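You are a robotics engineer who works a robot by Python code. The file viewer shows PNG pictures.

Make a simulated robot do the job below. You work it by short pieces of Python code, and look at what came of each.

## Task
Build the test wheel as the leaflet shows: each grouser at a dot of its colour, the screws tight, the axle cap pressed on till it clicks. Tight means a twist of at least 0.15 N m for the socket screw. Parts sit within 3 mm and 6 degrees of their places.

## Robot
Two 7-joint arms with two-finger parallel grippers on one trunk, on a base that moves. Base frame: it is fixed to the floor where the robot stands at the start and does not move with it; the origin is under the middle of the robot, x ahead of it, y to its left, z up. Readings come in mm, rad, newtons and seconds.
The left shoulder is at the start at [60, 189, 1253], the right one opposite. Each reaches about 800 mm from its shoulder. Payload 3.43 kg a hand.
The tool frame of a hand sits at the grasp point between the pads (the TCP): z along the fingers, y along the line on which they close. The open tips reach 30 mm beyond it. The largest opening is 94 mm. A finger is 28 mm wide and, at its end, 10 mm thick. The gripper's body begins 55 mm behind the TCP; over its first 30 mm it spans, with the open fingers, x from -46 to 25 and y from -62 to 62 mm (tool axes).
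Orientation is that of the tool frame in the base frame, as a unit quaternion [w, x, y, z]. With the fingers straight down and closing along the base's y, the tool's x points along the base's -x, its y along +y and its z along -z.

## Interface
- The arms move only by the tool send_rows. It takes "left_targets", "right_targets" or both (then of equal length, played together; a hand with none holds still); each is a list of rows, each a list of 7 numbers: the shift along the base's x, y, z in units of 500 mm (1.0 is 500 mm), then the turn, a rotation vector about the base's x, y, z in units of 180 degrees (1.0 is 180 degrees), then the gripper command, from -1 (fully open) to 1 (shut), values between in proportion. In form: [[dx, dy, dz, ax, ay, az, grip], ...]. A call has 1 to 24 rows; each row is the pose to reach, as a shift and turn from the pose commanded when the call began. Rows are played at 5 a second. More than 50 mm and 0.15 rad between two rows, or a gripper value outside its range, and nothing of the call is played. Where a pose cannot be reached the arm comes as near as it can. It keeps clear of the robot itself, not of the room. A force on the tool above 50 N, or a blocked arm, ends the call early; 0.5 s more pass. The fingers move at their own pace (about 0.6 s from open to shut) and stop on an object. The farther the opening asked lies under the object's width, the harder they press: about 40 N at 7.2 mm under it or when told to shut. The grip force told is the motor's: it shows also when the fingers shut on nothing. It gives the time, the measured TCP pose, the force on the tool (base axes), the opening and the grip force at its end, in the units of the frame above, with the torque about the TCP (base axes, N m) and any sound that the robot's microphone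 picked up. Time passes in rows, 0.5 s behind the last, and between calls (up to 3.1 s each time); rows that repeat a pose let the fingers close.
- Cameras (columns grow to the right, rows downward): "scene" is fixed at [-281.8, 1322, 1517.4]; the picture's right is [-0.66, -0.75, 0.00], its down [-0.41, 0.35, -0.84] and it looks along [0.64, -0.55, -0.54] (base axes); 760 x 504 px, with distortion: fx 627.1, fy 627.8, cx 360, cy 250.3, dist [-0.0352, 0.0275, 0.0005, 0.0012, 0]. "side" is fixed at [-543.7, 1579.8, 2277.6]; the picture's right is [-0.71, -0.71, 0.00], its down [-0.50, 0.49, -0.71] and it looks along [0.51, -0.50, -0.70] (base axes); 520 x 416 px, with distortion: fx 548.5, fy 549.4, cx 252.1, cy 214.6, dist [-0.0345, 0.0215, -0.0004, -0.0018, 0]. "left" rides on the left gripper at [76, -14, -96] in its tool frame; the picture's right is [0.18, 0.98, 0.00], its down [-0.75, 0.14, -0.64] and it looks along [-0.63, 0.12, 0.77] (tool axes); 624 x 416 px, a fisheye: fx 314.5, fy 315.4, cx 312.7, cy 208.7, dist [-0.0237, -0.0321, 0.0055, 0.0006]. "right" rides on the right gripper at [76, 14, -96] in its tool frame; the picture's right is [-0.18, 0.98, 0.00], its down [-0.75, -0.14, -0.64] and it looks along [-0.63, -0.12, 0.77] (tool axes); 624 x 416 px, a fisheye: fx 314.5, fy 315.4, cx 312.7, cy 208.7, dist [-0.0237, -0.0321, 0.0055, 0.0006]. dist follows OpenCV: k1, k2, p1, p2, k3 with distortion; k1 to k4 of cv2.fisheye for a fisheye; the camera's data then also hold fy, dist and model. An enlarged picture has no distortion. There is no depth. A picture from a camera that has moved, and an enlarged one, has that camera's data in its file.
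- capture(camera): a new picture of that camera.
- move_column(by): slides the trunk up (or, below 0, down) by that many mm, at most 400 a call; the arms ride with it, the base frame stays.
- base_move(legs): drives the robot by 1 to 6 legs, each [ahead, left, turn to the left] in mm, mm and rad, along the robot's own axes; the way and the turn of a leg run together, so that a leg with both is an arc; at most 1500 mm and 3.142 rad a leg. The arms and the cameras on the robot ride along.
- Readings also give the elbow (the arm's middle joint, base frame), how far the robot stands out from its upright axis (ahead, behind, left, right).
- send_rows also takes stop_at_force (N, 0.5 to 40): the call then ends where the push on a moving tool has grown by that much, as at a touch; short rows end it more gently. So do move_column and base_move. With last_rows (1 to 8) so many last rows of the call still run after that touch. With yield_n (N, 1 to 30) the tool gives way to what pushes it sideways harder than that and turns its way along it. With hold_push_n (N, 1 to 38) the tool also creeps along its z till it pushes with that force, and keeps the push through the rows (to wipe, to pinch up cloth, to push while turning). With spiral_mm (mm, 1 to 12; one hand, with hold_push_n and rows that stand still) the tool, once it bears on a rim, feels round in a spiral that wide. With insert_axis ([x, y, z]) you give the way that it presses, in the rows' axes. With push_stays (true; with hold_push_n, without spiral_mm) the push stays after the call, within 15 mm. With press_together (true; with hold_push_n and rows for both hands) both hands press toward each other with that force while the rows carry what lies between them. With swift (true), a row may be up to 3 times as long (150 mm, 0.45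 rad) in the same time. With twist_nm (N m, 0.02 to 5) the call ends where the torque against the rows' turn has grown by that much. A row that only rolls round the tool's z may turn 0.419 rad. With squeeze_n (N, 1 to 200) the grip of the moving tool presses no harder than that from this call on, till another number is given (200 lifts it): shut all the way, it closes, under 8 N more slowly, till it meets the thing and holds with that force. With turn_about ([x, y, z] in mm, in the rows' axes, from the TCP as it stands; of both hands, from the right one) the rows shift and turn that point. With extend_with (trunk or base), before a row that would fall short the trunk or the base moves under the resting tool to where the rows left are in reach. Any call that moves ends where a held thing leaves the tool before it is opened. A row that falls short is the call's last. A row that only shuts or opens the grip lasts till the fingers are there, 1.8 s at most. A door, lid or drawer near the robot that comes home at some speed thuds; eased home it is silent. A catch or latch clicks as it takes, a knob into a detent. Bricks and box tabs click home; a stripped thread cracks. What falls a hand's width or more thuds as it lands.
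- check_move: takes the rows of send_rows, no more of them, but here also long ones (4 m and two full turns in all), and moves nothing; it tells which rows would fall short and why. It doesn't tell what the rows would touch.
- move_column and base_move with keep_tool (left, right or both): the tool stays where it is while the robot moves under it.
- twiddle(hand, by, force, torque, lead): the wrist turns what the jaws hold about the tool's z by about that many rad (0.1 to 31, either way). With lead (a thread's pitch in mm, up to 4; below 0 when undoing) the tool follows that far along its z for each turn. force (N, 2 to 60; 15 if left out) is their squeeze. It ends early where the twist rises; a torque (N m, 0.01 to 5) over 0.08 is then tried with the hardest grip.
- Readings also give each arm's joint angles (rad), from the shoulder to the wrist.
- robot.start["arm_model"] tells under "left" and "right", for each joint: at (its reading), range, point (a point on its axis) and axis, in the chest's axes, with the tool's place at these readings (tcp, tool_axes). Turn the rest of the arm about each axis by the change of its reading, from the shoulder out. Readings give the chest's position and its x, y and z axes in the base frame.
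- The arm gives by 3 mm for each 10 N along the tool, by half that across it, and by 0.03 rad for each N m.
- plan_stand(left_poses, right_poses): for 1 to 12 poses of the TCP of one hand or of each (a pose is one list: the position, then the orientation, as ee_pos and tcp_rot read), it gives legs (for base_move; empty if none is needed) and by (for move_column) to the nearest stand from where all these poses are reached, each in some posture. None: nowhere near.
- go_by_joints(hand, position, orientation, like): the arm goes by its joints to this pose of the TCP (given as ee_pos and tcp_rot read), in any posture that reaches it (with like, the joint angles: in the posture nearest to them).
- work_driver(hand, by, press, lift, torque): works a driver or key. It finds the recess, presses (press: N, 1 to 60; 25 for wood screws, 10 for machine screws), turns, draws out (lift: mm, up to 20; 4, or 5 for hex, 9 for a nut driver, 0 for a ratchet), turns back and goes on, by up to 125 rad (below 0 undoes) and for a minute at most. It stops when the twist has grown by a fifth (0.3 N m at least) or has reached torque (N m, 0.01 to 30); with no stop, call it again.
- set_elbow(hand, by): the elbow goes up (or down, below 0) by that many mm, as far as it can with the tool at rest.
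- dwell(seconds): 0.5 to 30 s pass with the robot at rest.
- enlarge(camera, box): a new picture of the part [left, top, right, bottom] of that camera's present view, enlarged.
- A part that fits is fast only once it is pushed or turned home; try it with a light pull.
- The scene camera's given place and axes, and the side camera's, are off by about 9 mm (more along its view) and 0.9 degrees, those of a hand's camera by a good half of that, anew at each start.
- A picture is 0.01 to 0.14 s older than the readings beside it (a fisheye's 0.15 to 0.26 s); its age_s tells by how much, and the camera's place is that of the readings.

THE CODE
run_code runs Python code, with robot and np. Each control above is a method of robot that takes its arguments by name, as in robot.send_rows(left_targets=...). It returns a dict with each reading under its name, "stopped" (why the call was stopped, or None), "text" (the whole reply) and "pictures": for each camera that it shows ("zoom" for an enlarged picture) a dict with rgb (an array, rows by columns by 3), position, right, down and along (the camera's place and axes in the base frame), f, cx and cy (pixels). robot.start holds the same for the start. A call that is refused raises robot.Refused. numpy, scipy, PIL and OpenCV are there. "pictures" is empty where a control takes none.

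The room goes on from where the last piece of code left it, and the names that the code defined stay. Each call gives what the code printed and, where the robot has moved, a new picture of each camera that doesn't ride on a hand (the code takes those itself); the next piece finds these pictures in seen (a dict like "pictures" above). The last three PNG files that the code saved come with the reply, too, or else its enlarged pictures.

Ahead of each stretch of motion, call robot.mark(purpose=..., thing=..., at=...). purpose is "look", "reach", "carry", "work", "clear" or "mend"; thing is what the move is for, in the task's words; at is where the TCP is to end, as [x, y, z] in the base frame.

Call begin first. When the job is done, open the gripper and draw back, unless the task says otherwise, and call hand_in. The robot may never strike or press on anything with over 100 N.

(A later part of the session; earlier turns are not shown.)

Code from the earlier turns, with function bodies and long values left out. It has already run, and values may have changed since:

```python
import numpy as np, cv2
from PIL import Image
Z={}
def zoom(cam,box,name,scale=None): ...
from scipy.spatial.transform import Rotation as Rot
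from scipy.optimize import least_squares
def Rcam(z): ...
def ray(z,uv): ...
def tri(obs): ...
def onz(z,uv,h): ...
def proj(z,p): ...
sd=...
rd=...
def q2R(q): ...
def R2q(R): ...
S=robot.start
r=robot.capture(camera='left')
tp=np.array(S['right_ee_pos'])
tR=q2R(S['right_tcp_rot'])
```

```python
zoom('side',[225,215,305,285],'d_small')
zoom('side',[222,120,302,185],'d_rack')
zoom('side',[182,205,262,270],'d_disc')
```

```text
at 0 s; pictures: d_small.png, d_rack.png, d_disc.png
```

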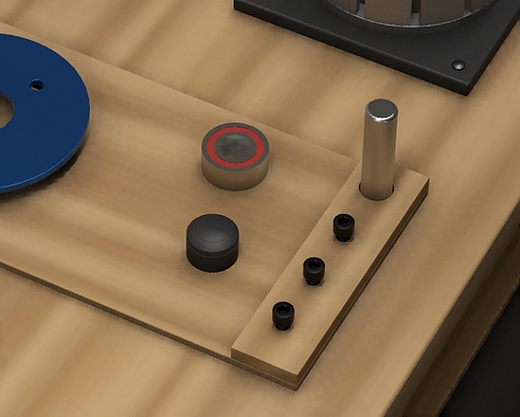

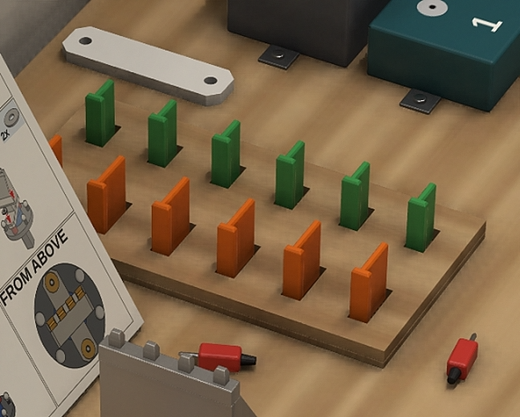

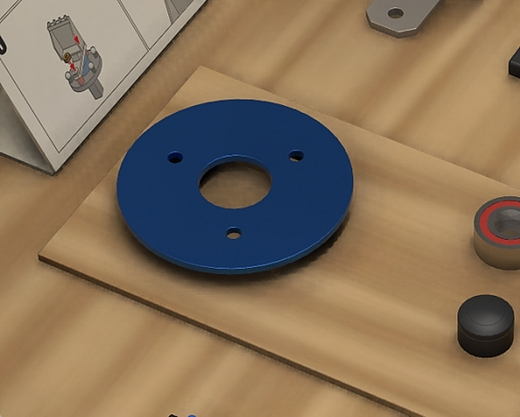

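```python
from scipy import ndimage as ndi
def colmask(rgb,col):
    a=rgb.astype(float); R,G,B=a[...,0],a[...,1],a[...,2]
    if col=='g': return (G-np.maximum(R,B))/(G+10)
    if col=='o': return (R-G)/(R+10)
def blob(z,uv,col,rad=14):
    m=colmask(z['rgb'],col); u,v=int(round(uv[0])),int(round(uv[1]))
    y0,x0=max(v-rad,0),max(u-rad,0)
    w=m[y0:v+rad+1,x0:u+rad+1]
    hi=m[v-1:v+2,u-1:u+2].mean(); lo=np.percentile(w,30)
    lab,n=ndi.label(w>(hi+lo)/2); l=lab[v-y0,u-x0]
    yy,xx=np.nonzero(lab==l)
    return np.array([xx.mean()+x0,yy.mean()+y0])
for k,z in Z.items():
    z['cam']={'s':'scene','l':'left','r':'right','d':'side'}[k[0]]
OBS=[]  # (picture name, feature, uv, sigma px)
def add(pic,f,uv,s=1.0): OBS.append((pic,f,np.array(uv,float),s))
# dot k: angle th0+30k, k=0 is orange at about -14 deg
def dotk(z,uv,c):
    p=onz(z,uv,873); a=np.degrees(np.arctan2(p[1]-c[1],p[0]-c[0])); return int(round((a+14)/30))%12
dd=[(180,129),(222,120),(264,127),(298,147),(313,176),(306,205),(277,227),(235,236),(191,229),(157,208),(142,179),(151,150)]
for pic,ds in [('s_hub',sd),('r_hub',rd),('d_hub',dd)]:
    c=np.mean([onz(Z[pic],uv,873) for uv in ds],0)
    for uv in ds:
        k=dotk(Z[pic],uv,c); b=blob(Z[pic],uv,'o' if k%2==0 else 'g'); add(pic,'dot%d'%k,b,0.5)
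        print(pic,k,uv,b)
for k,uv in [(5,(243,300)),(4,(286,354)),(3,(292,408)),(2,(261,448)),(1,(203,466))]:
    b=blob(Z['l_hub'],uv,'o' if k%2==0 else 'g',18); add('l_hub','dot%d'%k,b,0.5); print(k,b,onz(Z['l_hub'],b,873))
for pic,f,uv in [('s_hub','hole0',(288,148)),('s_hub','hole1',(396,227)),('s_hub','hole2',(469,151)),('r_hub','hole0',(259,465)),('r_hub','hole1',(343,347)),('r_hub','hole2',(189,404)),
  ('d_hub','hole0',(167,156)),('d_hub','hole1',(233,224)),('d_hub','hole2',(283,154)),('l_hub','hole0',(193,444))]: add(pic,f,uv,1)
F={'axle':[('s_small',(508,58)),('l_small',(101,350)),('d_small',(380,109)),('r_small',(471,501))],
'bearing':[('s_small',(267,142)),('l_small',(193,452)),('d_small',(235,146)),('r_disc',(300,157)),('l_disc',(132,29))],
's1':[('s_small',(443,237)),('l_small',(240,254)),('d_small',(344,220))],
's2':[('s_small',(396,291)),('l_small',(353,243)),('d_small',(314,264))],
's3':[('s_small',(346,348)),('l_small',(467,233)),('d_small',(283,309))],
'c1':[('s_small',(370,446)),('l_small',(550,143)),('d_small',(298,374))],
'c2':[('s_small',(577,197)),('l_small',(39,191)),('d_small',(429,177))],
'c3':[('s_small',(259,406)),('l_small',(545,256)),('d_small',(232,348))],
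'dh0':[('s_disc',(274,194)),('l_disc',(319,431)),('d_disc',(175,157)),('r_disc',(281,409))],
'dh2':[('s_disc',(488,199)),('l_disc',(211,327)),('d_disc',(296,156)),('r_disc',(242,356))],
'dh1':[('s_disc',(367,302)),('l_disc',(409,313)),('d_disc',(234,233)),('r_disc',(396,308))],
't1':[('s_disc',(17,336)),('l_disc',(547,444)),('d_disc',(38,255))],
't2':[('s_disc',(333,91)),('l_disc',(104,473)),('d_disc',(199,66)),('r_disc',(84,480))],
'b1':[('s_hub',(470,437)),('l_hub',(316,97)),('d_hub',(281,358)),('r_hub',(354,188))],
'b2':[('s_hub',(126,331)),('l_hub',(424,390)),('d_hub',(67,280))],
'b3':[('s_hub',(609,273)),('r_hub',(59,312))],
'br':[('s_disc',(672,34)),('l_hub',(487,529)),('d_disc',(396,13)),('r_hub',(310,513))],
'rk':[('s_rack',(694,287)),('r_rack',(52,208)),('d_rack',(487,222))],
'bar':[('s_rack',(276,141)),('r_rack',(93,516)),('d_rack',(210,80))],
}
for f,l in F.items():
    for pic,uv in l: add(pic,f,uv,1.5)
# finger corners
FO=[('l_f1','left',(1,-1),(443,150)),('l_f1','left',(-1,-1),(456,395)),('l_f2','left',(1,1),(177,122)),('l_f2','left',(-1,1),(77,342)),
    ('r_f1','right',(1,-1),(409,93)),('r_f1','right',(-1,-1),(507,305)),('r_f2','right',(1,1),(123,155)),('r_f2','right',(-1,1),(108,373)),
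    ('s_lhand','left',(1,-1),(441,373)),('s_lhand','left',(-1,-1),(374,350))]
CAL={c:np.zeros(6) for c in ['scene','side','left','right']}
def corr(z,cal=None):
    d=(cal or CAL)[z['cam']]
    R=Rcam(z); R2=R@Rot.from_rotvec(d[3:]/1000).as_matrix()
    return np.array(z['position'],float)+R@d[:3],R2
def cproj(z,p,cal=None):
    o,R=corr(z,cal); q=(np.array(p,float)-o)@R
    return np.stack([z['cx']+z['f']*q[...,0]/q[...,2],z['cy']+z['f']*q[...,1]/q[...,2]],-1)
def cray(z,uv):
    o,R=corr(z); d=R@np.array([(uv[0]-z['cx'])/z['f'],(uv[1]-z['cy'])/z['f'],1.0]); return o,d/np.linalg.norm(d)
def conz(z,uv,h):
    o,d=cray(z,uv);return o+d*(h-o[2])/d[2]
def ctri(obs):
    A=np.zeros((3,3));b=np.zeros(3);rs=[]
    for z,uv in obs:
        if isinstance(z,str): z=Z[z]
        o,d=cray(z,uv);M=np.eye(3)-np.outer(d,d);A+=M;b+=M@o;rs.append((o,M))
    p=np.linalg.solve(A,b)
    return p,np.array([np.linalg.norm(M@(p-o)) for o,M in rs])
names=list(F.keys())
def unpack(x):
    cal={c:x[6*i:6*i+6] for i,c in enumerate(['scene','side','left','right'])}
    hub=x[24:30]; fg=x[30:33]
    P={n:x[33+3*i:36+3*i] for i,n in enumerate(names)}
    for k in range(12):
        a=np.radians(hub[3]+30*k); P['dot%d'%k]=hub[:3]+hub[4]*np.array([np.cos(a),np.sin(a),0])
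    for k in range(3):
        a=np.radians(hub[3]+30+120*k); P['hole%d'%k]=hub[:3]+hub[5]*np.array([np.cos(a),np.sin(a),0])
    return cal,hub,fg,P
def res(x):
    cal,hub,fg,P=unpack(x); r=[]
    for pic,f,uv,s in OBS: r+=list((cproj(Z[pic],P[f],cal)-uv)/s)
    for pic,h,(sx,sy),uv in FO:
        p=np.array(S[h+'_ee_pos'])+q2R(S[h+'_tcp_rot'])@np.array([sx*fg[0],sy*fg[1],fg[2]])
        r+=list((cproj(Z[pic],p,cal)-uv)/6)
    r+=list((fg-[14,47,30])/[1,0.7,0.7])
    for c,k in [('scene',1),('side',1),('left',.55),('right',.55)]:
        r+=list(cal[c][:3]/(6*k))+list(cal[c][3:]/(10*k))
    for a,b in [('s1','s2'),('s2','s3'),('c1','c2'),('c1','c3'),('t1','t2'),('b1','b2'),('b1','b3'),('dh0','dh1'),('dh0','dh2')]: r.append((P[a][2]-P[b][2])/0.2)
    return np.array(r)
x0=np.concatenate([np.zeros(24),[450,345,873,-14,50,39],[14,47,30]]+[tri([(Z[p],uv) for p,uv in F[n]])[0] for n in names])
sol=least_squares(res,x0,loss='soft_l1'); CAL,hub,fg,P=unpack(sol.x)
print(CAL,hub,fg,sol.cost)
cov=np.linalg.inv(sol.jac.T@sol.jac); print('sd',np.sqrt(np.diag(cov))[:33])
for n in names: print(n,P[n])
for pic,f,uv,s in OBS:
    e=cproj(Z[pic],P[f])-uv
    if np.linalg.norm(e)>1.5*s: print(pic,f,e)
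for pic,h,(sx,sy),uv in FO:
    p=np.array(S[h+'_ee_pos'])+q2R(S[h+'_tcp_rot'])@np.array([sx*fg[0],sy*fg[1],fg[2]]); print(pic,cproj(Z[pic],p)-uv)
```

```text
s_hub 0 (307, 120) [306.47 119.24]
s_hub 11 (370, 113) [369.81 112.14]
s_hub 10 (437, 122) [437.35 121.34]
s_hub 9 (492, 145) [491.9  144.52]
s_hub 8 (519, 177) [519.03 176.36]
s_hub 7 (511, 209) [510.39 208.81]
s_hub 6 (467, 233) [466.71 232.6 ]
s_hub 5 (400, 241) [399.74 240.6 ]
s_hub 4 (329, 231) [328.32 230.14]
s_hub 3 (274, 205) [273.53 204.92]
s_hub 2 (250, 172) [249.96 172.05]
s_hub 1 (262, 141) [262.43 140.81]
r_hub 7 (268, 326) [268.14 325.23]
r_hub 6 (327, 315) [326.89 314.39]
r_hub 5 (367, 330) [367.09 330.29]
r_hub 4 (376, 368) [376.32 367.12]
r_hub 3 (355, 413) [354.53 412.25]
r_hub 2 (311, 453) [310.91 452.87]
r_hub 1 (259, 480) [257.87 479.47]
r_hub 0 (208, 488) [207.78 487.34]
r_hub 11 (171, 476) [171.47 475.28]
r_hub 10 (157, 446) [156.89 445.53]
r_hub 9 (170, 403) [169.98 403.23]
r_hub 8 (210, 358) [209.95 358.88]
d_hub 0 (180, 129) [180.  128.5]
d_hub 11 (222, 120) [221.15 120.32]
d_hub 10 (264, 127) [264.35 127.02]
d_hub 9 (298, 147) [298.12 147.14]
d_hub 8 (313, 176) [313.65 175.43]
d_hub 7 (306, 205) [306.17 204.65]
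d_hub 6 (277, 227) [277.49 226.95]
d_hub 5 (235, 236) [235.12 235.64]
d_hub 4 (191, 229) [190.56 228.49]
d_hub 3 (157, 208) [156.72 207.36]
d_hub 2 (142, 179) [142.38 178.5 ]
d_hub 1 (151, 150) [150.98 149.73]
5 [242.3  300.29] [401.44 391.1  873.  ]
4 [286.   354.14] [422.81 404.43 873.  ]
3 [291.4  407.75] [448.06 405.24 873.  ]
2 [260.57 447.4 ] [470.24 393.33 873.  ]
1 [202.84 465.04] [483.49 371.79 873.  ]
{'scene': array([ -2.73,   9.27,   0.58,  -2.48, -13.61,   2.18]), 'side': array([ 1.29, -3.29,  0.44,  7.56,  4.57,  0.29]), 'left': array([ 1.9 ,  2.69,  5.76, -3.87, -1.06,  2.45]), 'right': array([-4.55, -9.08,  2.69, -1.83, -8.3 , -4.85])} [463.95 350.52 849.5  -13.41  51.95  40.94] [13.76 48.   29.75] 21.712791371684375
sd [2.37 2.03 2.61 1.34 1.73 1.45 3.94 3.74 3.88 1.77 1.96 1.79 0.46 0.76 2.05 2.07 2.06 1.51 0.4  0.68 2.15 1.7  1.69 1.43 1.49 0.68 2.03 0.1  0.1  0.22 0.31
 0.7  0.76]
axle [337.17 517.99 864.3 ]
bearing [417.43 560.02 803.59]
s1 [324.27 561.74 809.24]
s2 [312.93 600.11 809.24]
s3 [301.84 638.53 809.24]
c1 [269.54 660.04 796.15]
c2 [319.44 488.63 796.14]
c3 [310.88 672.91 796.13]
dh0 [593.54 660.78 802.35]
dh2 [544.59 609.61 802.37]
dh1 [524.73 677.61 802.33]
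t1 [603.74 758.49 785.41]
t2 [653.69 587.35 785.45]
b1 [374.35 398.82 791.92]
b2 [511.93 440.05 791.92]
b3 [415.47 261.16 791.91]
br [603.68 470.09 785.09]
rk [669.28  70.55 794.09]
bar [924.84  82.31 788.84]
l_f1 [0.3  1.45]
l_f1 [ 1.17 -0.79]
l_f2 [-0.62 -1.08]
l_f2 [-0.81  0.31]
r_f1 [-0.5   1.11]
r_f1 [0.8  3.18]
r_f2 [-2.01 -3.67]
r_f2 [ 0.38 -3.81]
s_lhand [-5.55 -1.49]
s_lhand [-3.78 -1.33]
at 0 s; pictures: none, as the robot has not moved
```

```python
def zoom(cam,box,name,save=True):
    r=robot.enlarge(camera=cam,box=[float(b) for b in box])
    z=r['pictures']['zoom']; z['cam']=cam; Z[name]=z
    if save: Image.fromarray(z['rgb']).save(name+'.png')
    return z
def crop(name,box,k=4,out=None,marks=(),gamma=1.0):
    im=Image.fromarray(Z[name]['rgb']).crop(box); im=im.resize((im.width*k,im.height*k),Image.BICUBIC)
    a=np.array(im)
    if gamma!=1: a=(255*(a/255.)**gamma).astype(np.uint8)
    a=np.ascontiguousarray(a)
    for m in marks:
        x,y=(m[0]-box[0]+.5)*k-.5,(m[1]-box[1]+.5)*k-.5
        cv2.drawMarker(a,(int(round(x)),int(round(y))),(0,255,255),cv2.MARKER_CROSS,9,1)
    step=10 if k>=4 else 20 if k>=2 else 50
    for x in range((box[0]//step+1)*step,box[2],step):
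        X=int((x-box[0]+.5)*k); cv2.line(a,(X,0),(X,6),(255,255,0),1)
        if x%(2*step)==0: cv2.putText(a,str(x),(X-12,18),cv2.FONT_HERSHEY_SIMPLEX,.38,(255,255,0),1)
    for y in range((box[1]//step+1)*step,box[3],step):
        Y=int((y-box[1]+.5)*k); cv2.line(a,(0,Y),(6,Y),(255,255,0),1)
        if y%(2*step)==0: cv2.putText(a,str(y),(8,Y+4),cv2.FONT_HERSHEY_SIMPLEX,.38,(255,255,0),1)
    Image.fromarray(a).save(out or name+'_c.png')
crop('s_rack',(450,170,660,400),4,gamma=.7)
crop('r_rack',(100,150,380,400),3,gamma=.7)
crop('s_hub',(280,200,520,400),4,gamma=.6)
```

```text
at 0 s; pictures: s_rack_c.png, r_rack_c.png, s_hub_c.png
```

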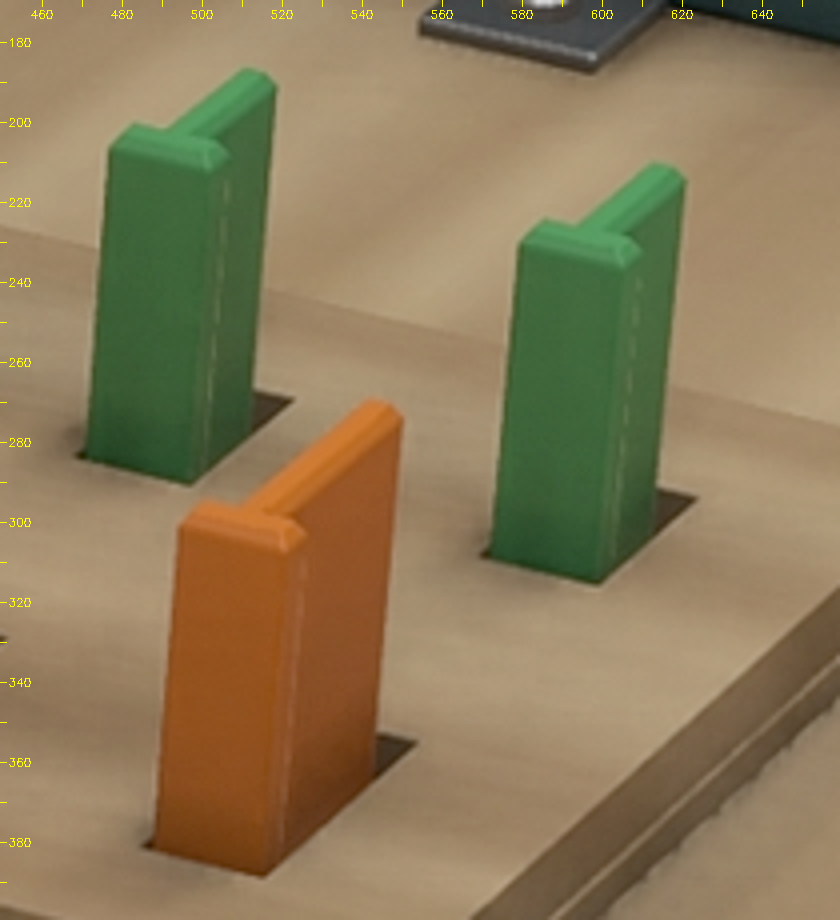

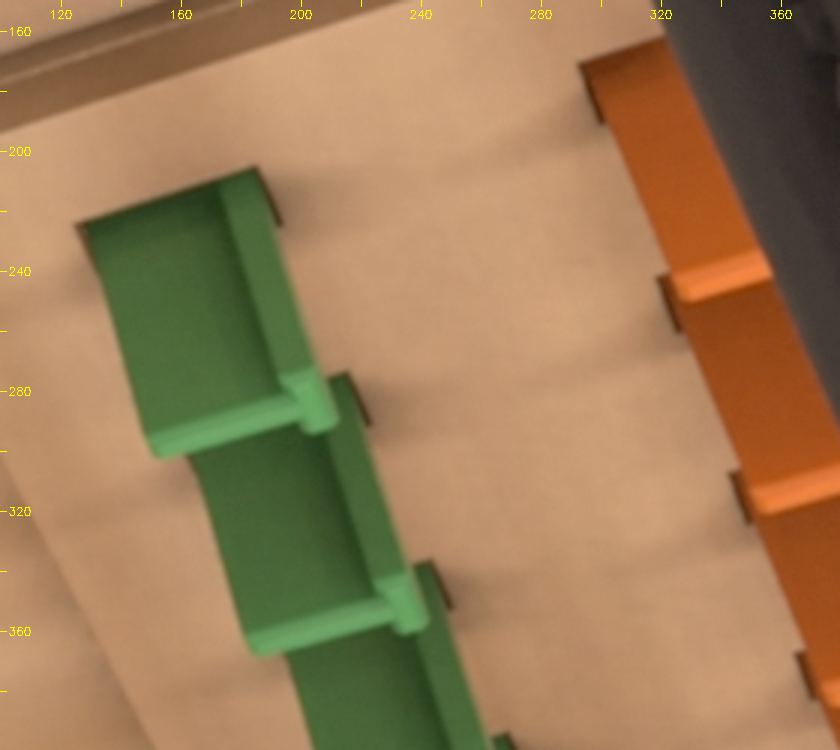

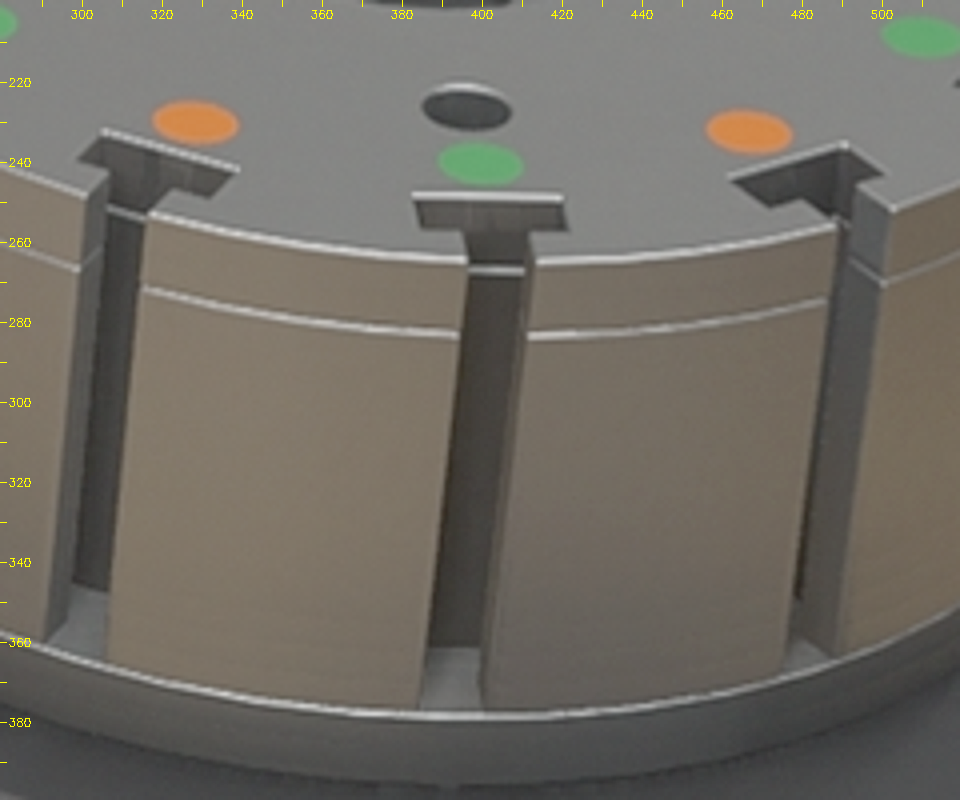

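```python
HC=hub[:3].copy(); TH0=hub[3]
def polar(p,k):
    a=np.radians(TH0+30*k); d=np.array(p)-HC
    return np.array([d[0]*np.cos(a)+d[1]*np.sin(a),-d[0]*np.sin(a)+d[1]*np.cos(a),p[2]])
z=Z['s_hub']
for uv in [(383,248),(420,248.3),(384.5,256.7),(421.7,257),(395.5,257),(411.8,257),(396,264.3),(413.5,264.6)]:
    print('slot',polar(conz(z,uv,HC[2]),5))
def zat(z,uv,xy):
    o,d=cray(z,uv); t=np.dot(np.array(xy)[:2]-o[:2],d[:2])/np.dot(d[:2],d[:2]); return o+t*d
e=conz(z,(396,264.3),HC[2]); print('slot bottom',zat(z,(384,378),e),'line',zat(z,(394,283),e),'hub bottom',zat(z,(383,395),e))
for uv in [(329,173),(441,173),(385,148),(385,199)]: 
    p=conz(z,uv,HC[2]); print('recess r',np.linalg.norm(p[:2]-HC[:2]))
print('floor',zat(z,(383,191),HC)); fl=zat(z,(383,191),HC)[2]
for uv in [(356,191),(410,191)]: 
    p=conz(z,uv,fl); print('bore r',np.linalg.norm(p[:2]-HC[:2]))
# grouser
B=np.radians(16.4); ex=np.array([np.cos(B),np.sin(B),0]); ey=np.array([-np.sin(B),np.cos(B),0])
def bench(p): return np.array([np.dot(p,ex),np.dot(p,ey),p[2]])
print('green T top',ctri([('s_rack',(593,228.5)),('r_rack',(203,282))]),'tip',ctri([('s_rack',(615,212)),('r_rack',(154,298))]))
print('orange tip',ctri([('s_rack',(544,271)),('r_rack',(329,247))]))
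for uv in [(569.5,308),(599,315.5),(624,294),(484.5,381),(515.5,388.5),(554,355),(468,283.5),(497,290.5),(523,269.5)]:
    print('pocket',bench(conz(Z['s_rack'],uv,794.1)))
z=Z['l_small']
for n,c,h,uvs in [('axle',P['axle'],P['axle'][2]-1,[(71,350),(131,350)]),('bearing',P['bearing'],P['bearing'][2],[(141,452),(245,452),(170,452),(217,452)]),('s2',P['s2'],P['s2'][2],[(335,243),(372,243)])]:
    print(n,[np.linalg.norm(conz(z,uv,h)[:2]-c[:2]) for uv in uvs])
DC=(P['dh0']+P['dh1']+P['dh2'])/3; print('disc',DC,[ (np.linalg.norm(P[k]-DC),np.degrees(np.arctan2(*(P[k]-DC)[1::-1]))) for k in ['dh0','dh1','dh2']])
z=Z['s_disc']
for uv in [(165,236),(589,236),(378,121),(378,352),(312,232),(442,232),(378,195),(378,268)]: print('disc r',np.linalg.norm(conz(z,uv,DC[2])[:2]-DC[:2]))
e=conz(z,(378,352),DC[2]); print('disc bottom',zat(z,(377,365),e))
print('cap',ctri([('s_small',(230,243)),('l_small',(366,396)),('d_small',(212,228))]))
print('key',ctri([('s_key',(576,259)),('l_f2',(273,24))]))
```

```text
slot [ 57.81  -6.83 849.5 ]
slot [ 57.55   6.98 849.5 ]
slot [ 64.35  -6.99 849.5 ]
slot [ 64.08   6.84 849.5 ]
slot [ 64.43  -2.92 849.5 ]
slot [ 64.21   3.15 849.5 ]
slot [ 69.88  -3.35 849.5 ]
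slot [ 69.87   3.12 849.5 ]
slot bottom [415.27 400.8  799.59] line [415.46 400.95 841.43] hub bottom [415.   400.6  791.99]
recess r 21.325451367564405
recess r 22.198214675401857
recess r 21.830483159769763
recess r 19.919958006653538
floor [463.78 350.39 842.11]
bore r 10.29715244362358
bore r 10.711386782324874
green T top (array([684.6 , 126.67, 833.45]), array([0.82, 0.82])) tip (array([689.91, 106.21, 834.04]), array([0.36, 0.36]))
orange tip (array([669.65, 176.37, 834.06]), array([0.05, 0.05]))
pocket [700.36 -71.1  794.1 ]
pocket [685.91 -70.92 794.1 ]
pocket [685.83 -97.59 794.1 ]
pocket [700.12  15.54 794.1 ]
pocket [685.65  15.03 794.1 ]
pocket [685.7  -23.66 794.1 ]
pocket [750.41 -70.48 794.1 ]
pocket [735.97 -70.66 794.1 ]
pocket [735.84 -97.45 794.1 ]
axle [np.float64(9.966935278624206), np.float64(9.62295132719209)]
bearing [np.float64(20.91940767272779), np.float64(20.981892868310087), np.float64(9.235696613942425), np.float64(9.701427655503363)]
s2 [np.float64(6.35619916279373), np.float64(6.715977718504987)]
disc [554.28 649.33 802.35] [(np.float64(40.88909193748223), np.float64(16.25803902036153)), (np.float64(40.90340202810807), np.float64(136.2687842390598)), (np.float64(40.889606927181696), np.float64(-103.71922838388308))]
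disc r 68.66035499666322
disc r 69.20739540396737
disc r 68.05429573138812
disc r 68.60529045929448
disc r 20.89466489434426
disc r 21.420919656567925
disc r 21.583720029543553
disc r 21.706526006607763
disc bottom [501.37 693.   797.42]
cap (array([377.35, 621.17, 806.36]), array([0.41, 0.59, 0.94]))
key (array([270.42, 746.66, 783.12]), array([0.02, 0.02]))
at 0 s; pictures: none, as the robot has not moved
```

```python
zoom('side',[270,220,500,416],'d_base')
zoom('scene',[440,250,760,504],'s_base')
zoom('side',[300,0,520,220],'d_robot')
def pose(p,R): return list(map(float,p))+list(map(float,R2q(R)))
def Rdown(yaw):  # tool y along base y turned by yaw (deg)
    return Rot.from_euler('z',yaw,degrees=True).as_matrix()@np.diag([-1.,1,-1])
def unbench(b): return b[0]*ex+b[1]*ey+np.array([0,0,b[2]])
for bx in [693,793,843,893,943]:
    for h in ['left','right']:
        r=robot.plan_stand(**{h+'_poses':[pose(unbench([bx,-15,845]),Rdown(16.4+90))]})
        print(bx,h,r['text'])
```

```text
693 left legs: [[150.0, -75.0, 0.0]]
by: -100.0
693 right legs: [[75.0, 225.0, 0.0], [0.0, 0.0, 0.524]]
by: -100.0
793 left legs: [[150.0, 0.0, 0.0], [0.0, 0.0, -1.047]]
by: -100.0
793 right legs: [[150.0, 0.0, 0.0], [0.0, 0.0, 1.571]]
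by: -100.0
843 left legs: [[150.0, 0.0, 0.0], [0.0, 0.0, -1.047]]
by: -200.0
843 right legs: [[150.0, 0.0, 0.0], [0.0, 0.0, 1.571]]
by: -200.0
893 left legs: [[150.0, 0.0, 0.0], [0.0, 0.0, -1.047]]
by: -100.0
893 right legs: None
by: None
943 left legs: None
by: None
943 right legs: None
by: None
at 0 s; pictures: scene, side, d_base.png, s_base.png, d_robot.png
```

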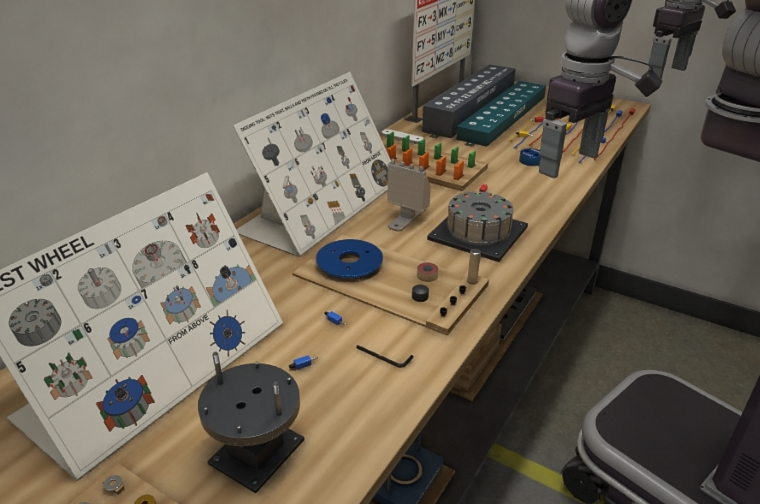

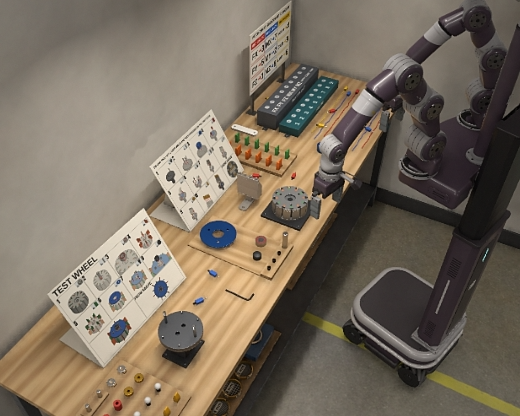

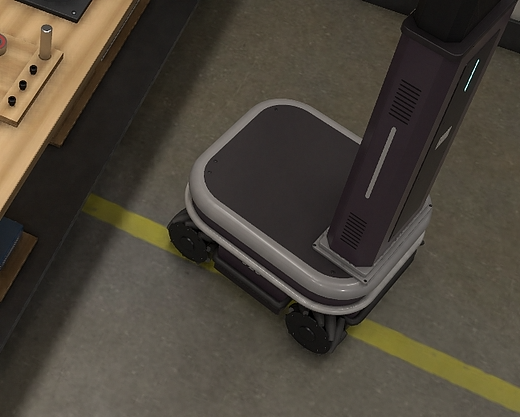

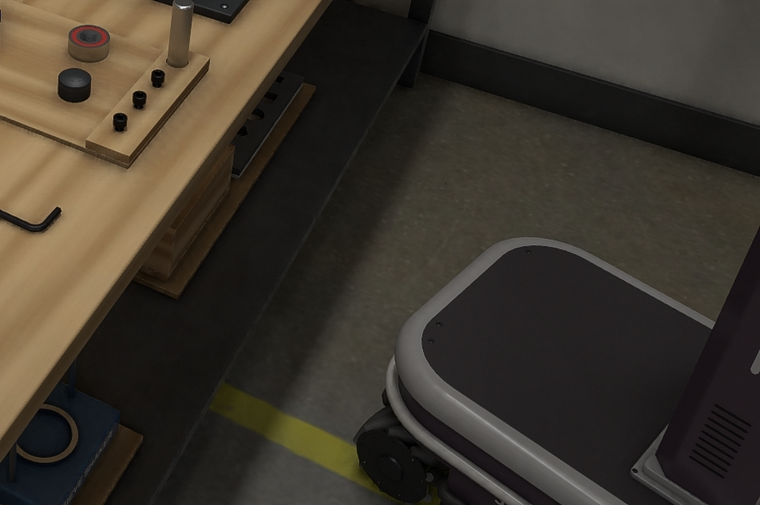

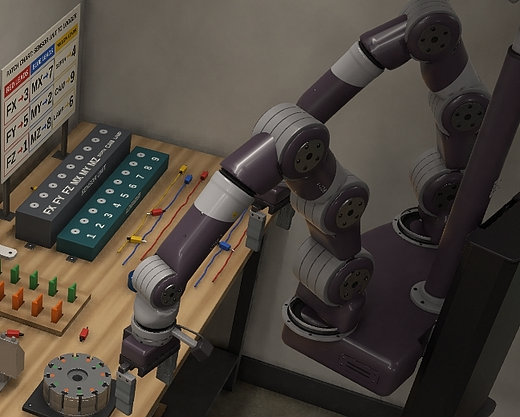

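```python
z=Z['s_base']
print('leg foot',[bench(conz(z,uv,0)) for uv in [(414,88),(398,83)]])
for h in [100,150,200,250]:
    print(h,'shelf edge s',[bench(conz(z,uv,h)) for uv in [(428,27),(222,383),(160,490)]],'side',[bench(conz(Z['d_base'],uv,h)) for uv in [(85,200),(210,0)]])
print('bench edge',[bench(conz(z,uv,781)) for uv in [(320,0),(0,440)]])
print('base top screws',ctri([('s_base',(527,251)),('d_base',(269,111))]),ctri([('s_base',(431,342)),('d_base',(210,171))]))
print('plate corner',ctri([('s_base',(632,471)),('d_base',(314,244))]))
print('wheel',ctri([('s_base',(388,466)),('d_base',(188,241))]))
for h in [200,250,300]:
  print(h,[conz(Z['d_base'],uv,h) for uv in [(186,200),(192,225),(250,262),(320,308),(350,314),(380,300),(250,112),(285,98)]])
print('rear wheel',conz(Z['d_base'],(306,332),75))
zoom('left',[90,0,260,60],'l_base')
zoom('right',[120,0,300,190],'r_leg')
```

```text
leg foot [array([ 435.58, -830.18,    0.  ]), array([ 467.77, -829.85,    0.  ])]
100 shelf edge s [array([ 448.41, -907.95,  100.  ]), array([443.72, 161.5 , 100.  ]), array([442.91, 367.92, 100.  ])] side [array([447.33, 168.31, 100.  ]), array([ 423.81, -587.21,  100.  ])]
150 shelf edge s [array([ 436.15, -827.73,  150.  ]), array([431.63, 203.77, 150.  ]), array([430.84, 402.87, 150.  ])] side [array([435.34, 202.67, 150.  ]), array([ 412.36, -535.52,  150.  ])]
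200 shelf edge s [array([ 423.89, -747.52,  200.  ]), array([419.53, 246.05, 200.  ]), array([418.77, 437.82, 200.  ])] side [array([423.35, 237.02, 200.  ]), array([ 400.9 , -483.83,  200.  ])]
250 shelf edge s [array([ 411.63, -667.3 ,  250.  ]), array([407.43, 288.32, 250.  ]), array([406.71, 472.77, 250.  ])] side [array([411.35, 271.38, 250.  ]), array([ 389.45, -432.14,  250.  ])]
bench edge [array([394.42, 194.01, 781.  ]), array([390.1 , 867.92, 781.  ])]
base top screws (array([161.52, -64.6 , 299.75]), array([3.15, 3.15])) (array([182.57, 110.54, 227.7 ]), array([1.06, 1.06]))
plate corner (array([-86.49, 118.4 , 238.95]), array([0.89, 0.89]))
wheel (array([173.04, 158.87,  19.12]), array([0.22, 0.22]))
200 [array([183.36, 191.14, 200.  ]), array([134.54, 233.97, 200.  ]), array([ -6.94, 222.13, 200.  ]), array([-169.69,  211.28,  200.  ]), array([-219.85,  180.25,  200.  ]), array([-245.84,  109.53,  200.  ]), array([ 230.19, -114.14,  200.  ]), array([ 196.75, -208.3 ,  200.  ])]
250 [array([165.9 , 224.46, 250.  ]), array([118.26, 266.26, 250.  ]), array([-19.82, 254.71, 250.  ]), array([-178.66,  244.11,  250.  ]), array([-227.61,  213.84,  250.  ]), array([-252.98,  144.81,  250.  ]), array([211.61, -73.48, 250.  ]), array([ 178.97, -165.37,  250.  ])]
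300 [array([148.44, 257.78, 300.  ]), array([101.97, 298.55, 300.  ]), array([-32.7 , 287.29, 300.  ]), array([-187.63,  276.95,  300.  ]), array([-235.38,  247.42,  300.  ]), array([-260.12,  180.1 ,  300.  ]), array([193.02, -32.82, 300.  ]), array([ 161.19, -122.45,  300.  ])]
rear wheel [-157.72  198.63   75.  ]
at 0 s; pictures: l_base.png, r_leg.png
```

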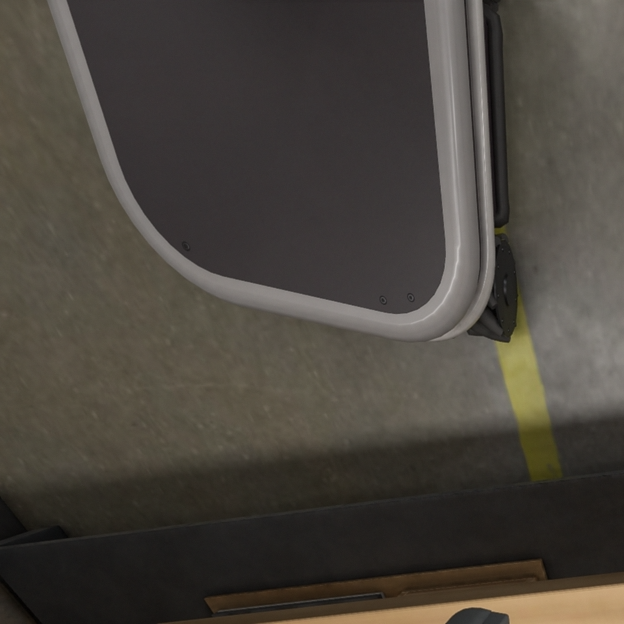

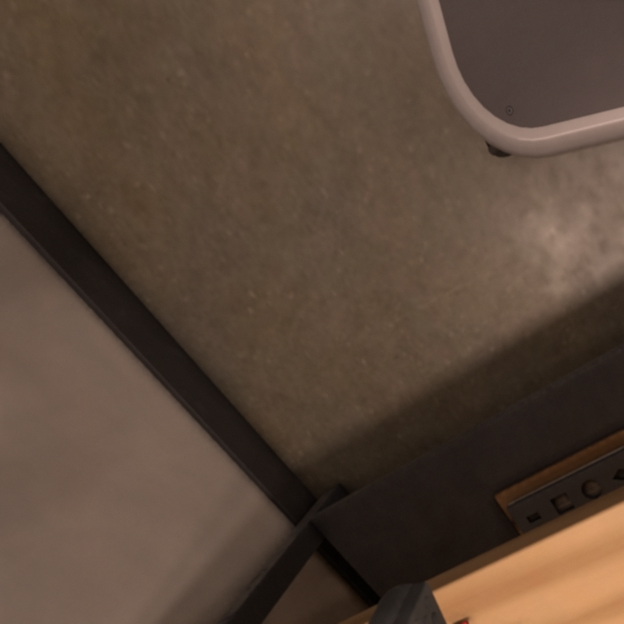

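```python
from scipy.interpolate import CubicSpline, PchipInterpolator
from scipy.spatial.transform import Slerp
LAST=dict(robot.start)
CMD={h:[np.array(S[h+'_ee_pos'],float),q2R(S[h+'_tcp_rot'])] for h in ['left','right']}
GRIP={'left':-1.0,'right':-1.0}
def g_of(w): return float(np.clip(1-2*w/94.,-1,1))
def meas(h): return np.array(LAST[h+'_ee_pos'],float),q2R(LAST[h+'_tcp_rot'])
def sync(h): CMD[h]=list(meas(h))
def rv(R): return Rot.from_matrix(R).as_rotvec()
def yawof(R): return np.degrees(np.arctan2(-R[0,1],R[1,1]))
def show(r=None,hs=('left','right')):
    r=r or LAST
    print('t',r.get('time_s'),'stopped:',r.get('stopped'))
    for h in hs:
        p,R=meas(h)
        print(h,'pos',p,'cmd',CMD[h][0],'yaw %.2f'%yawof(R),'roterr(deg)',np.degrees(rv(R@CMD[h][1].T)),'F',r[h+'_wrist_force'],'T',r[h+'_ft_torque'],'w',r[h+'_width'],'gf',r[h+'_grasp_force'])
    known=['time_s','left_','right_','trunk travel','robot x','stands out','chest ']
    for l in r['text'].split('\n'):
        if not any(l.startswith(k) for k in known): print('  >>',l)
def upd(r):
    global LAST
    LAST=r; return r
def torows(h,poses,grips):
    p0,R0=CMD[h]
    return [[float(v) for v in list((np.array(p)-p0)/500)+list(rv(R@R0.T)/np.pi)+[g]] for (p,R),g in zip(poses,grips)]
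def path(h,pts,R=None,n=None,vmax=38.,wmax=.125,dyaw=None,rot_span=(0,1),start=None,blend=35.):
    """smooth path from the commanded pose through corner points (rounded), eased at both ends"""
    p0,R0=start or CMD[h]; R=R0 if R is None else R
    Pn=[np.array(p0,float)]+[np.array(p,float) for p in pts]
    dense=[Pn[0]]
    for i in range(1,len(Pn)-1):
        a,b,c=Pn[i-1],Pn[i],Pn[i+1]; la,lc=np.linalg.norm(b-a),np.linalg.norm(c-b)
        ra=min(blend,la*(1 if i==1 else .5)*.999); rc=min(blend,lc*(1 if i==len(Pn)-2 else .5)*.999)
        s,e=b+(a-b)/la*ra,b+(c-b)/lc*rc
        for t in np.linspace(0,1,15): dense.append((1-t)**2*s+2*t*(1-t)*b+t*t*e)
    dense.append(Pn[-1]); dense=np.array(dense)
    L=np.concatenate([[0],np.cumsum(np.linalg.norm(np.diff(dense,axis=0),axis=1)+1e-9)])
    w=rv(R@R0.T) if dyaw is None else np.array([0,0,np.radians(dyaw)])
    rest=rv(R@(Rot.from_rotvec(w).as_matrix()@R0).T)
    def build(n):
        t=np.arange(n)+.5; ramp=min(3.,n/2.5); v=np.minimum(1,np.minimum(t,n-t)/ramp+.08); u=np.cumsum(v)/v.sum()
        out=[]
        for s in u:
            p=np.array([np.interp(s*L[-1],L,dense[:,k]) for k in range(3)])
            f=np.clip((s-rot_span[0])/(rot_span[1]-rot_span[0]),0,1)
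            out.append((p,Rot.from_rotvec(rest*f).as_matrix()@Rot.from_rotvec(w*f).as_matrix()@R0))
        return out
    if n: return build(n)
    for n in range(2,200):
        o=build(n); q=[(p0,R0)]+o
        if all(np.linalg.norm(q[i+1][0]-q[i][0])<=vmax and np.linalg.norm(rv(q[i+1][1]@q[i][1].T))<=wmax for i in range(n)): return o
def gripline(h,n,w=None,span=(0,1)):
    g0=GRIP[h]
    if w is None: return [g0]*n
    g1=g_of(w); return [float(g0+(g1-g0)*np.clip(((i+1)/n-span[0])/(span[1]-span[0]),0,1)) for i in range(n)]
def play(h,poses,grips=None,**kw):
    grips=grips or [GRIP[h]]*len(poses)
    for i in range(0,len(poses),24):
        ps,gs=poses[i:i+24],grips[i:i+24]
        r=upd(robot.send_rows(**{h+'_targets':torows(h,ps,gs)},**kw))
        GRIP[h]=gs[-1]
        if r['stopped']: sync(h); return r
        CMD[h]=[np.array(ps[-1][0],float),ps[-1][1]]
    return r
def go(h,pts,R=None,w=None,span=(0,1),send={},**kw):
    ps=path(h,pts,R,**kw); return play(h,ps,gripline(h,len(ps),w,span),**send)
def chk(h,poses):
    ps=poses if len(poses)<=24 else [poses[int(i)] for i in np.linspace(0,len(poses)-1,24)]
    return robot.check_move(**{h+'_targets':torows(h,ps,[GRIP[h]]*len(ps))})['text']
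AX=P['axle'].copy()
ps=path('left',[[AX[0],AX[1],925]],Rdown(16))
print(len(ps)); print(chk('left',ps+[(np.array([AX[0],AX[1],872]),Rdown(16)),(np.array([AX[0],AX[1],980]),Rdown(16)),(np.array([HC[0],HC[1],980]),Rdown(16)),(np.array([HC[0],HC[1],885]),Rdown(16)),(np.array([417,560,980]),Rdown(16)),(np.array([417,560,820]),Rdown(16))]))
print('wheel',ctri([('s_base',(388,466)),('d_base',(188,241)),('l_base',(505,285))]))
print('screw',ctri([('s_base',(431,342)),('l_base',(410,297))]),ctri([('s_base',(527,251)),('l_base',(186,246)),('r_leg',(509,110))]))
```

```text
10
every row is in reach
wheel (array([155.58, 191.1 ,  66.93]), array([5.33, 2.9 , 5.83]))
screw (array([176.18, 122.94, 240.84]), array([0.6, 0.6])) (array([ 176.08, -125.22,  246.91]), array([1.64, 1.13, 0.52]))
at 0 s; pictures: scene, side
```

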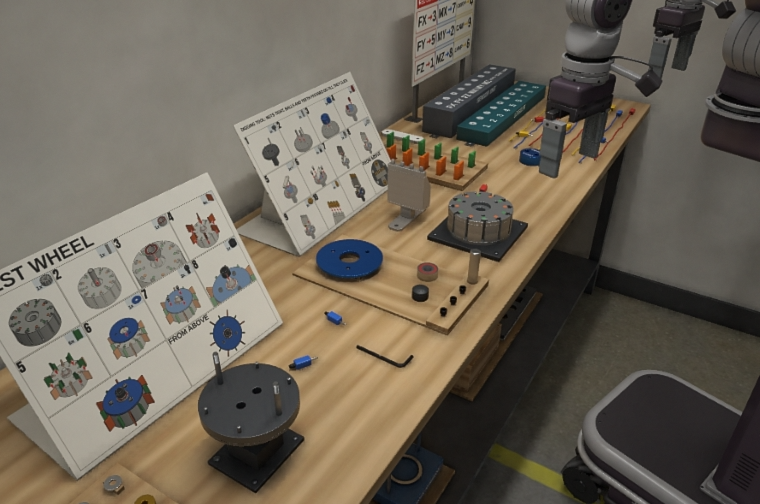

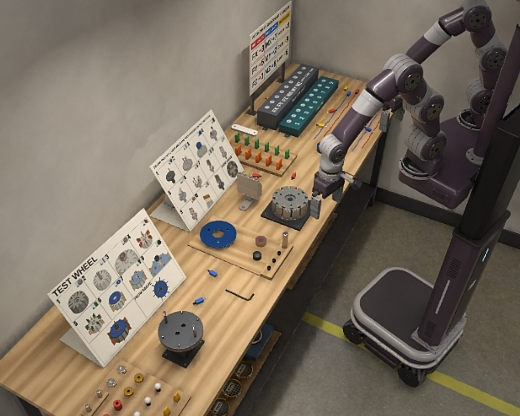

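```python
POSE={}
def fproj(h,p):
    z=robot.capture(camera=h)['pictures'][h]; z['cam']=h; return z
def rawproj(z,p):
    o,R=corr(z); q=(np.array(p,float)-o)@R
    if z.get('model')=='fisheye':
        r=np.hypot(q[0],q[1]); th=np.arctan2(r,q[2]); k=z['dist']; td=th*(1+k[0]*th**2+k[1]*th**4+k[2]*th**6+k[3]*th**8)
        return np.array([z['cx']+z['f']*td*q[0]/r,z['cy']+z['fy']*td*q[1]/r])
    x,y=q[0]/q[2],q[1]/q[2]; k=z['dist']; r2=x*x+y*y; f=1+k[0]*r2+k[1]*r2*r2
    return np.array([z['cx']+z['f']*(x*f+2*k[2]*x*y+k[3]*(r2+2*x*x)),z['cy']+z['fy']*(y*f+k[2]*(r2+2*y*y)+2*k[3]*x*y)])
RAW={}
def cap(cam,save=True):
    z=robot.capture(camera=cam)['pictures'][cam]; z['cam']=cam; RAW[cam]=z
    if save: Image.fromarray(z['rgb']).save(cam+'.png')
    return z
def look(cam,p,name,half=52,save=True):
    z=cap(cam,False); uv=rawproj(z,p); H,W=z['rgb'].shape[:2]
    hx,hy=(half,half) if cam in('left','right') else (half*W/H,half)
    u=np.clip(uv[0],hx,W-hx); v=np.clip(uv[1],hy,H-hy)
    o=zoom(cam,[u-hx,v-hy,u+hx,v+hy],name,save)
    o['tcp']={h:meas(h) for h in ['left','right']}; o['w']={h:LAST[h+'_width'] for h in ['left','right']}
    return o
robot.mark(purpose='reach',thing='axle',at=[float(AX[0]),float(AX[1]),872.])
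go('left',[[AX[0]-20,AX[1],985],[AX[0],AX[1],925]],Rdown(16),w=50)
show()
cap('left')
z=look('left',AX,'l1_axle',70)
z=look('left',HC,'l1_hub',70)
tp,tR=meas('left'); print(tR.T@(z['position']-tp)); print(np.round(tR.T@Rcam(z),4))
print(cproj(Z['l1_axle'],AX))
```

```text
t 3.2 stopped: None
left pos [336.1 516.4 924.5] cmd [337.17 517.99 925.  ] yaw 15.87 roterr(deg) [ 0.1   0.13 -0.13] F [0.1, -0.8, -0.4] T [0.01, 0.0, 0.02] w 49.7 gf 0.0
right pos [ 286.7    9.7 1142.9] cmd [ 285.1   10.5 1142.1] yaw 0.11 roterr(deg) [-0.    0.11 -0.  ] F [-1.2, -0.4, -1.1] T [0.0, 0.02, 0.0] w 94.1 gf 0.1
  >> left joints allow a turn about the tool's z of: [2.269, -3.491]
[ 75.24 -14.1  -96.8 ]
[[ 0.18 -0.75 -0.63]
 [ 0.98  0.14  0.12]
 [ 0.   -0.64  0.77]]
[312.59 339.61]
at 3 s; pictures: scene, side, left.png, l1_axle.png, l1_hub.png
```

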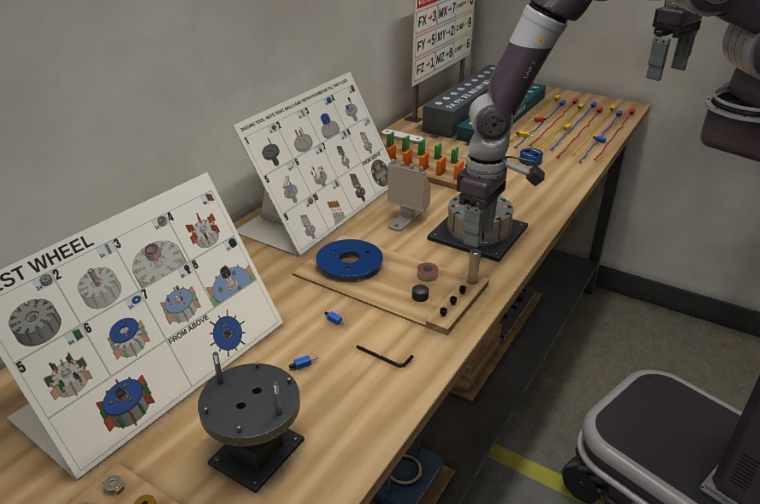

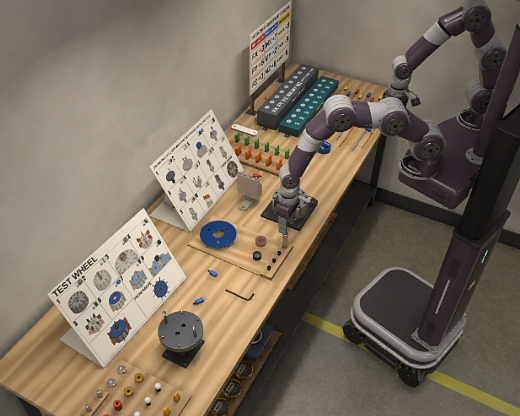

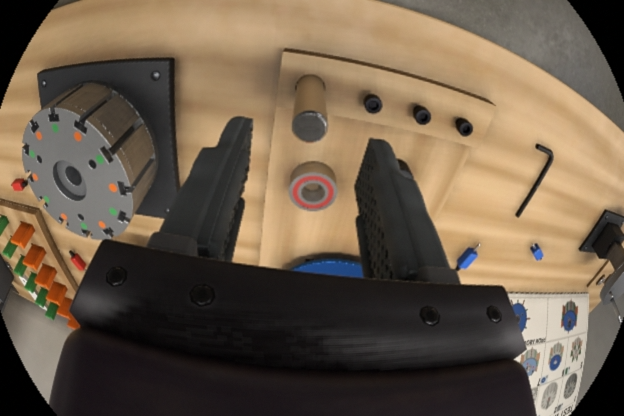

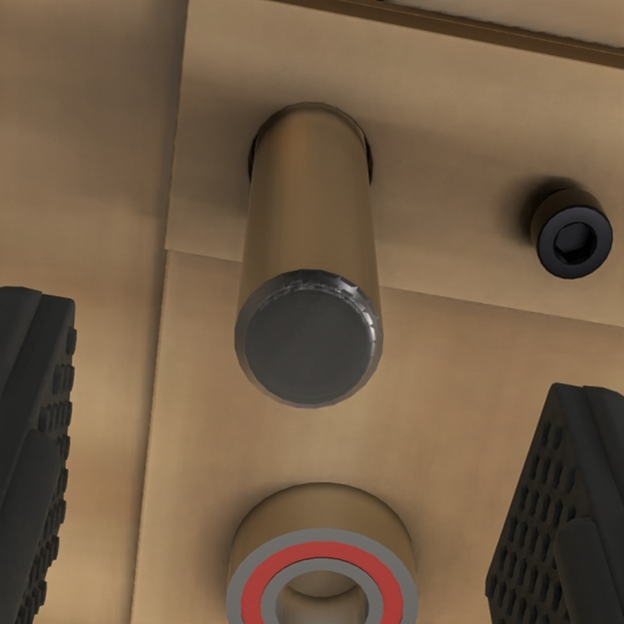

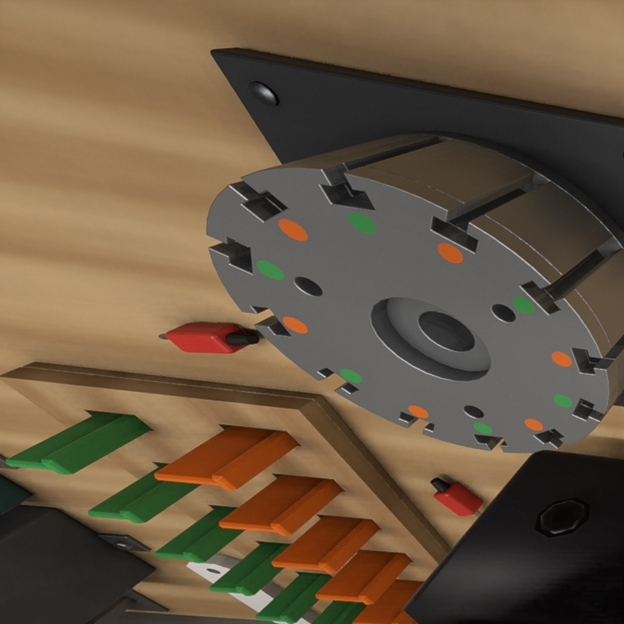

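```python
np.set_printoptions(precision=3,suppress=True,linewidth=160)
for i in range(2):
    for c in ['left','right']:
        z=cap(c,False); print(c,z['position'],np.round(z['right'],4).tolist(),np.round(z['along'],4).tolist())
print(S['pictures']['right']['position'],S['pictures']['right']['right'].tolist(),S['pictures']['right']['along'].tolist())
print(LAST['text'])
look('left',(P['s2']+P['s1'])/2+[0,15,0],'l1_screws',70)
look('left',P['bearing'],'l1_bear',52)
look('scene',AX+[0,0,20],'s1_axle',45)
```

```text
left [ 267.8  482.1 1021.4] [-0.4458, 0.8951, 0.0019] [0.5721, 0.2866, -0.7685]
right [ 211.    25.2 1239.4] [0.1843, 0.9829, -0.0017] [0.6297, -0.1195, -0.7676]
left [ 267.8  482.1 1021.4] [-0.4458, 0.8951, 0.0019] [0.5721, 0.2866, -0.7685]
right [ 211.    25.2 1239.4] [0.1843, 0.9829, -0.0017] [0.6297, -0.1195, -0.7676]
[ 208.6   25.3 1240.5] [0.1838, 0.983, 0.001] [0.6316, -0.1172, -0.7663]
time_s: 3.2
left_ee_pos: [336.1, 516.4, 924.5]
left_tcp_rot: [-0.001, -0.138, 0.99, 0.001]
left_wrist_force: [0.1, -0.8, -0.4]
left_ft_torque: [0.01, 0.0, 0.02]
left_width: 49.7
left_grasp_force: 0.0
left_joint angles: [0.867, 0.934, 0.297, 1.504, -0.009, 0.405, -0.583]
left_elbow: [247.2, 408.7, 1367.3]
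right_ee_pos: [286.7, 9.7, 1142.9]
right_tcp_rot: [-0.001, -0.001, 1.0, -0.002]
right_wrist_force: [-1.2, -0.4, -1.1]
right_ft_torque: [0.0, 0.02, 0.0]
right_width: 94.1
right_grasp_force: 0.1
right_joint angles: [-0.719, 0.103, 0.293, 2.1, 0.0, 0.646, 0.721]
right_elbow: [144.8, -117.2, 1545.6]
left joints allow a turn about the tool's z of: [2.269, -3.491]
trunk travel left (down, up): [-825.0, 165.0]
robot x, y, heading: [-3.1, -4.1, -0.001]
stands out: [391.0, 230.0, 571.0, 279.0]
chest position: [1.4, 2.8, 1252.0]
chest axes: [[1.0, 0.0, -0.001], [0.0, 1.0, -0.0016], [0.001, 0.0016, 1.0]]
at 3 s; pictures: l1_screws.png, l1_bear.png, s1_axle.png
```

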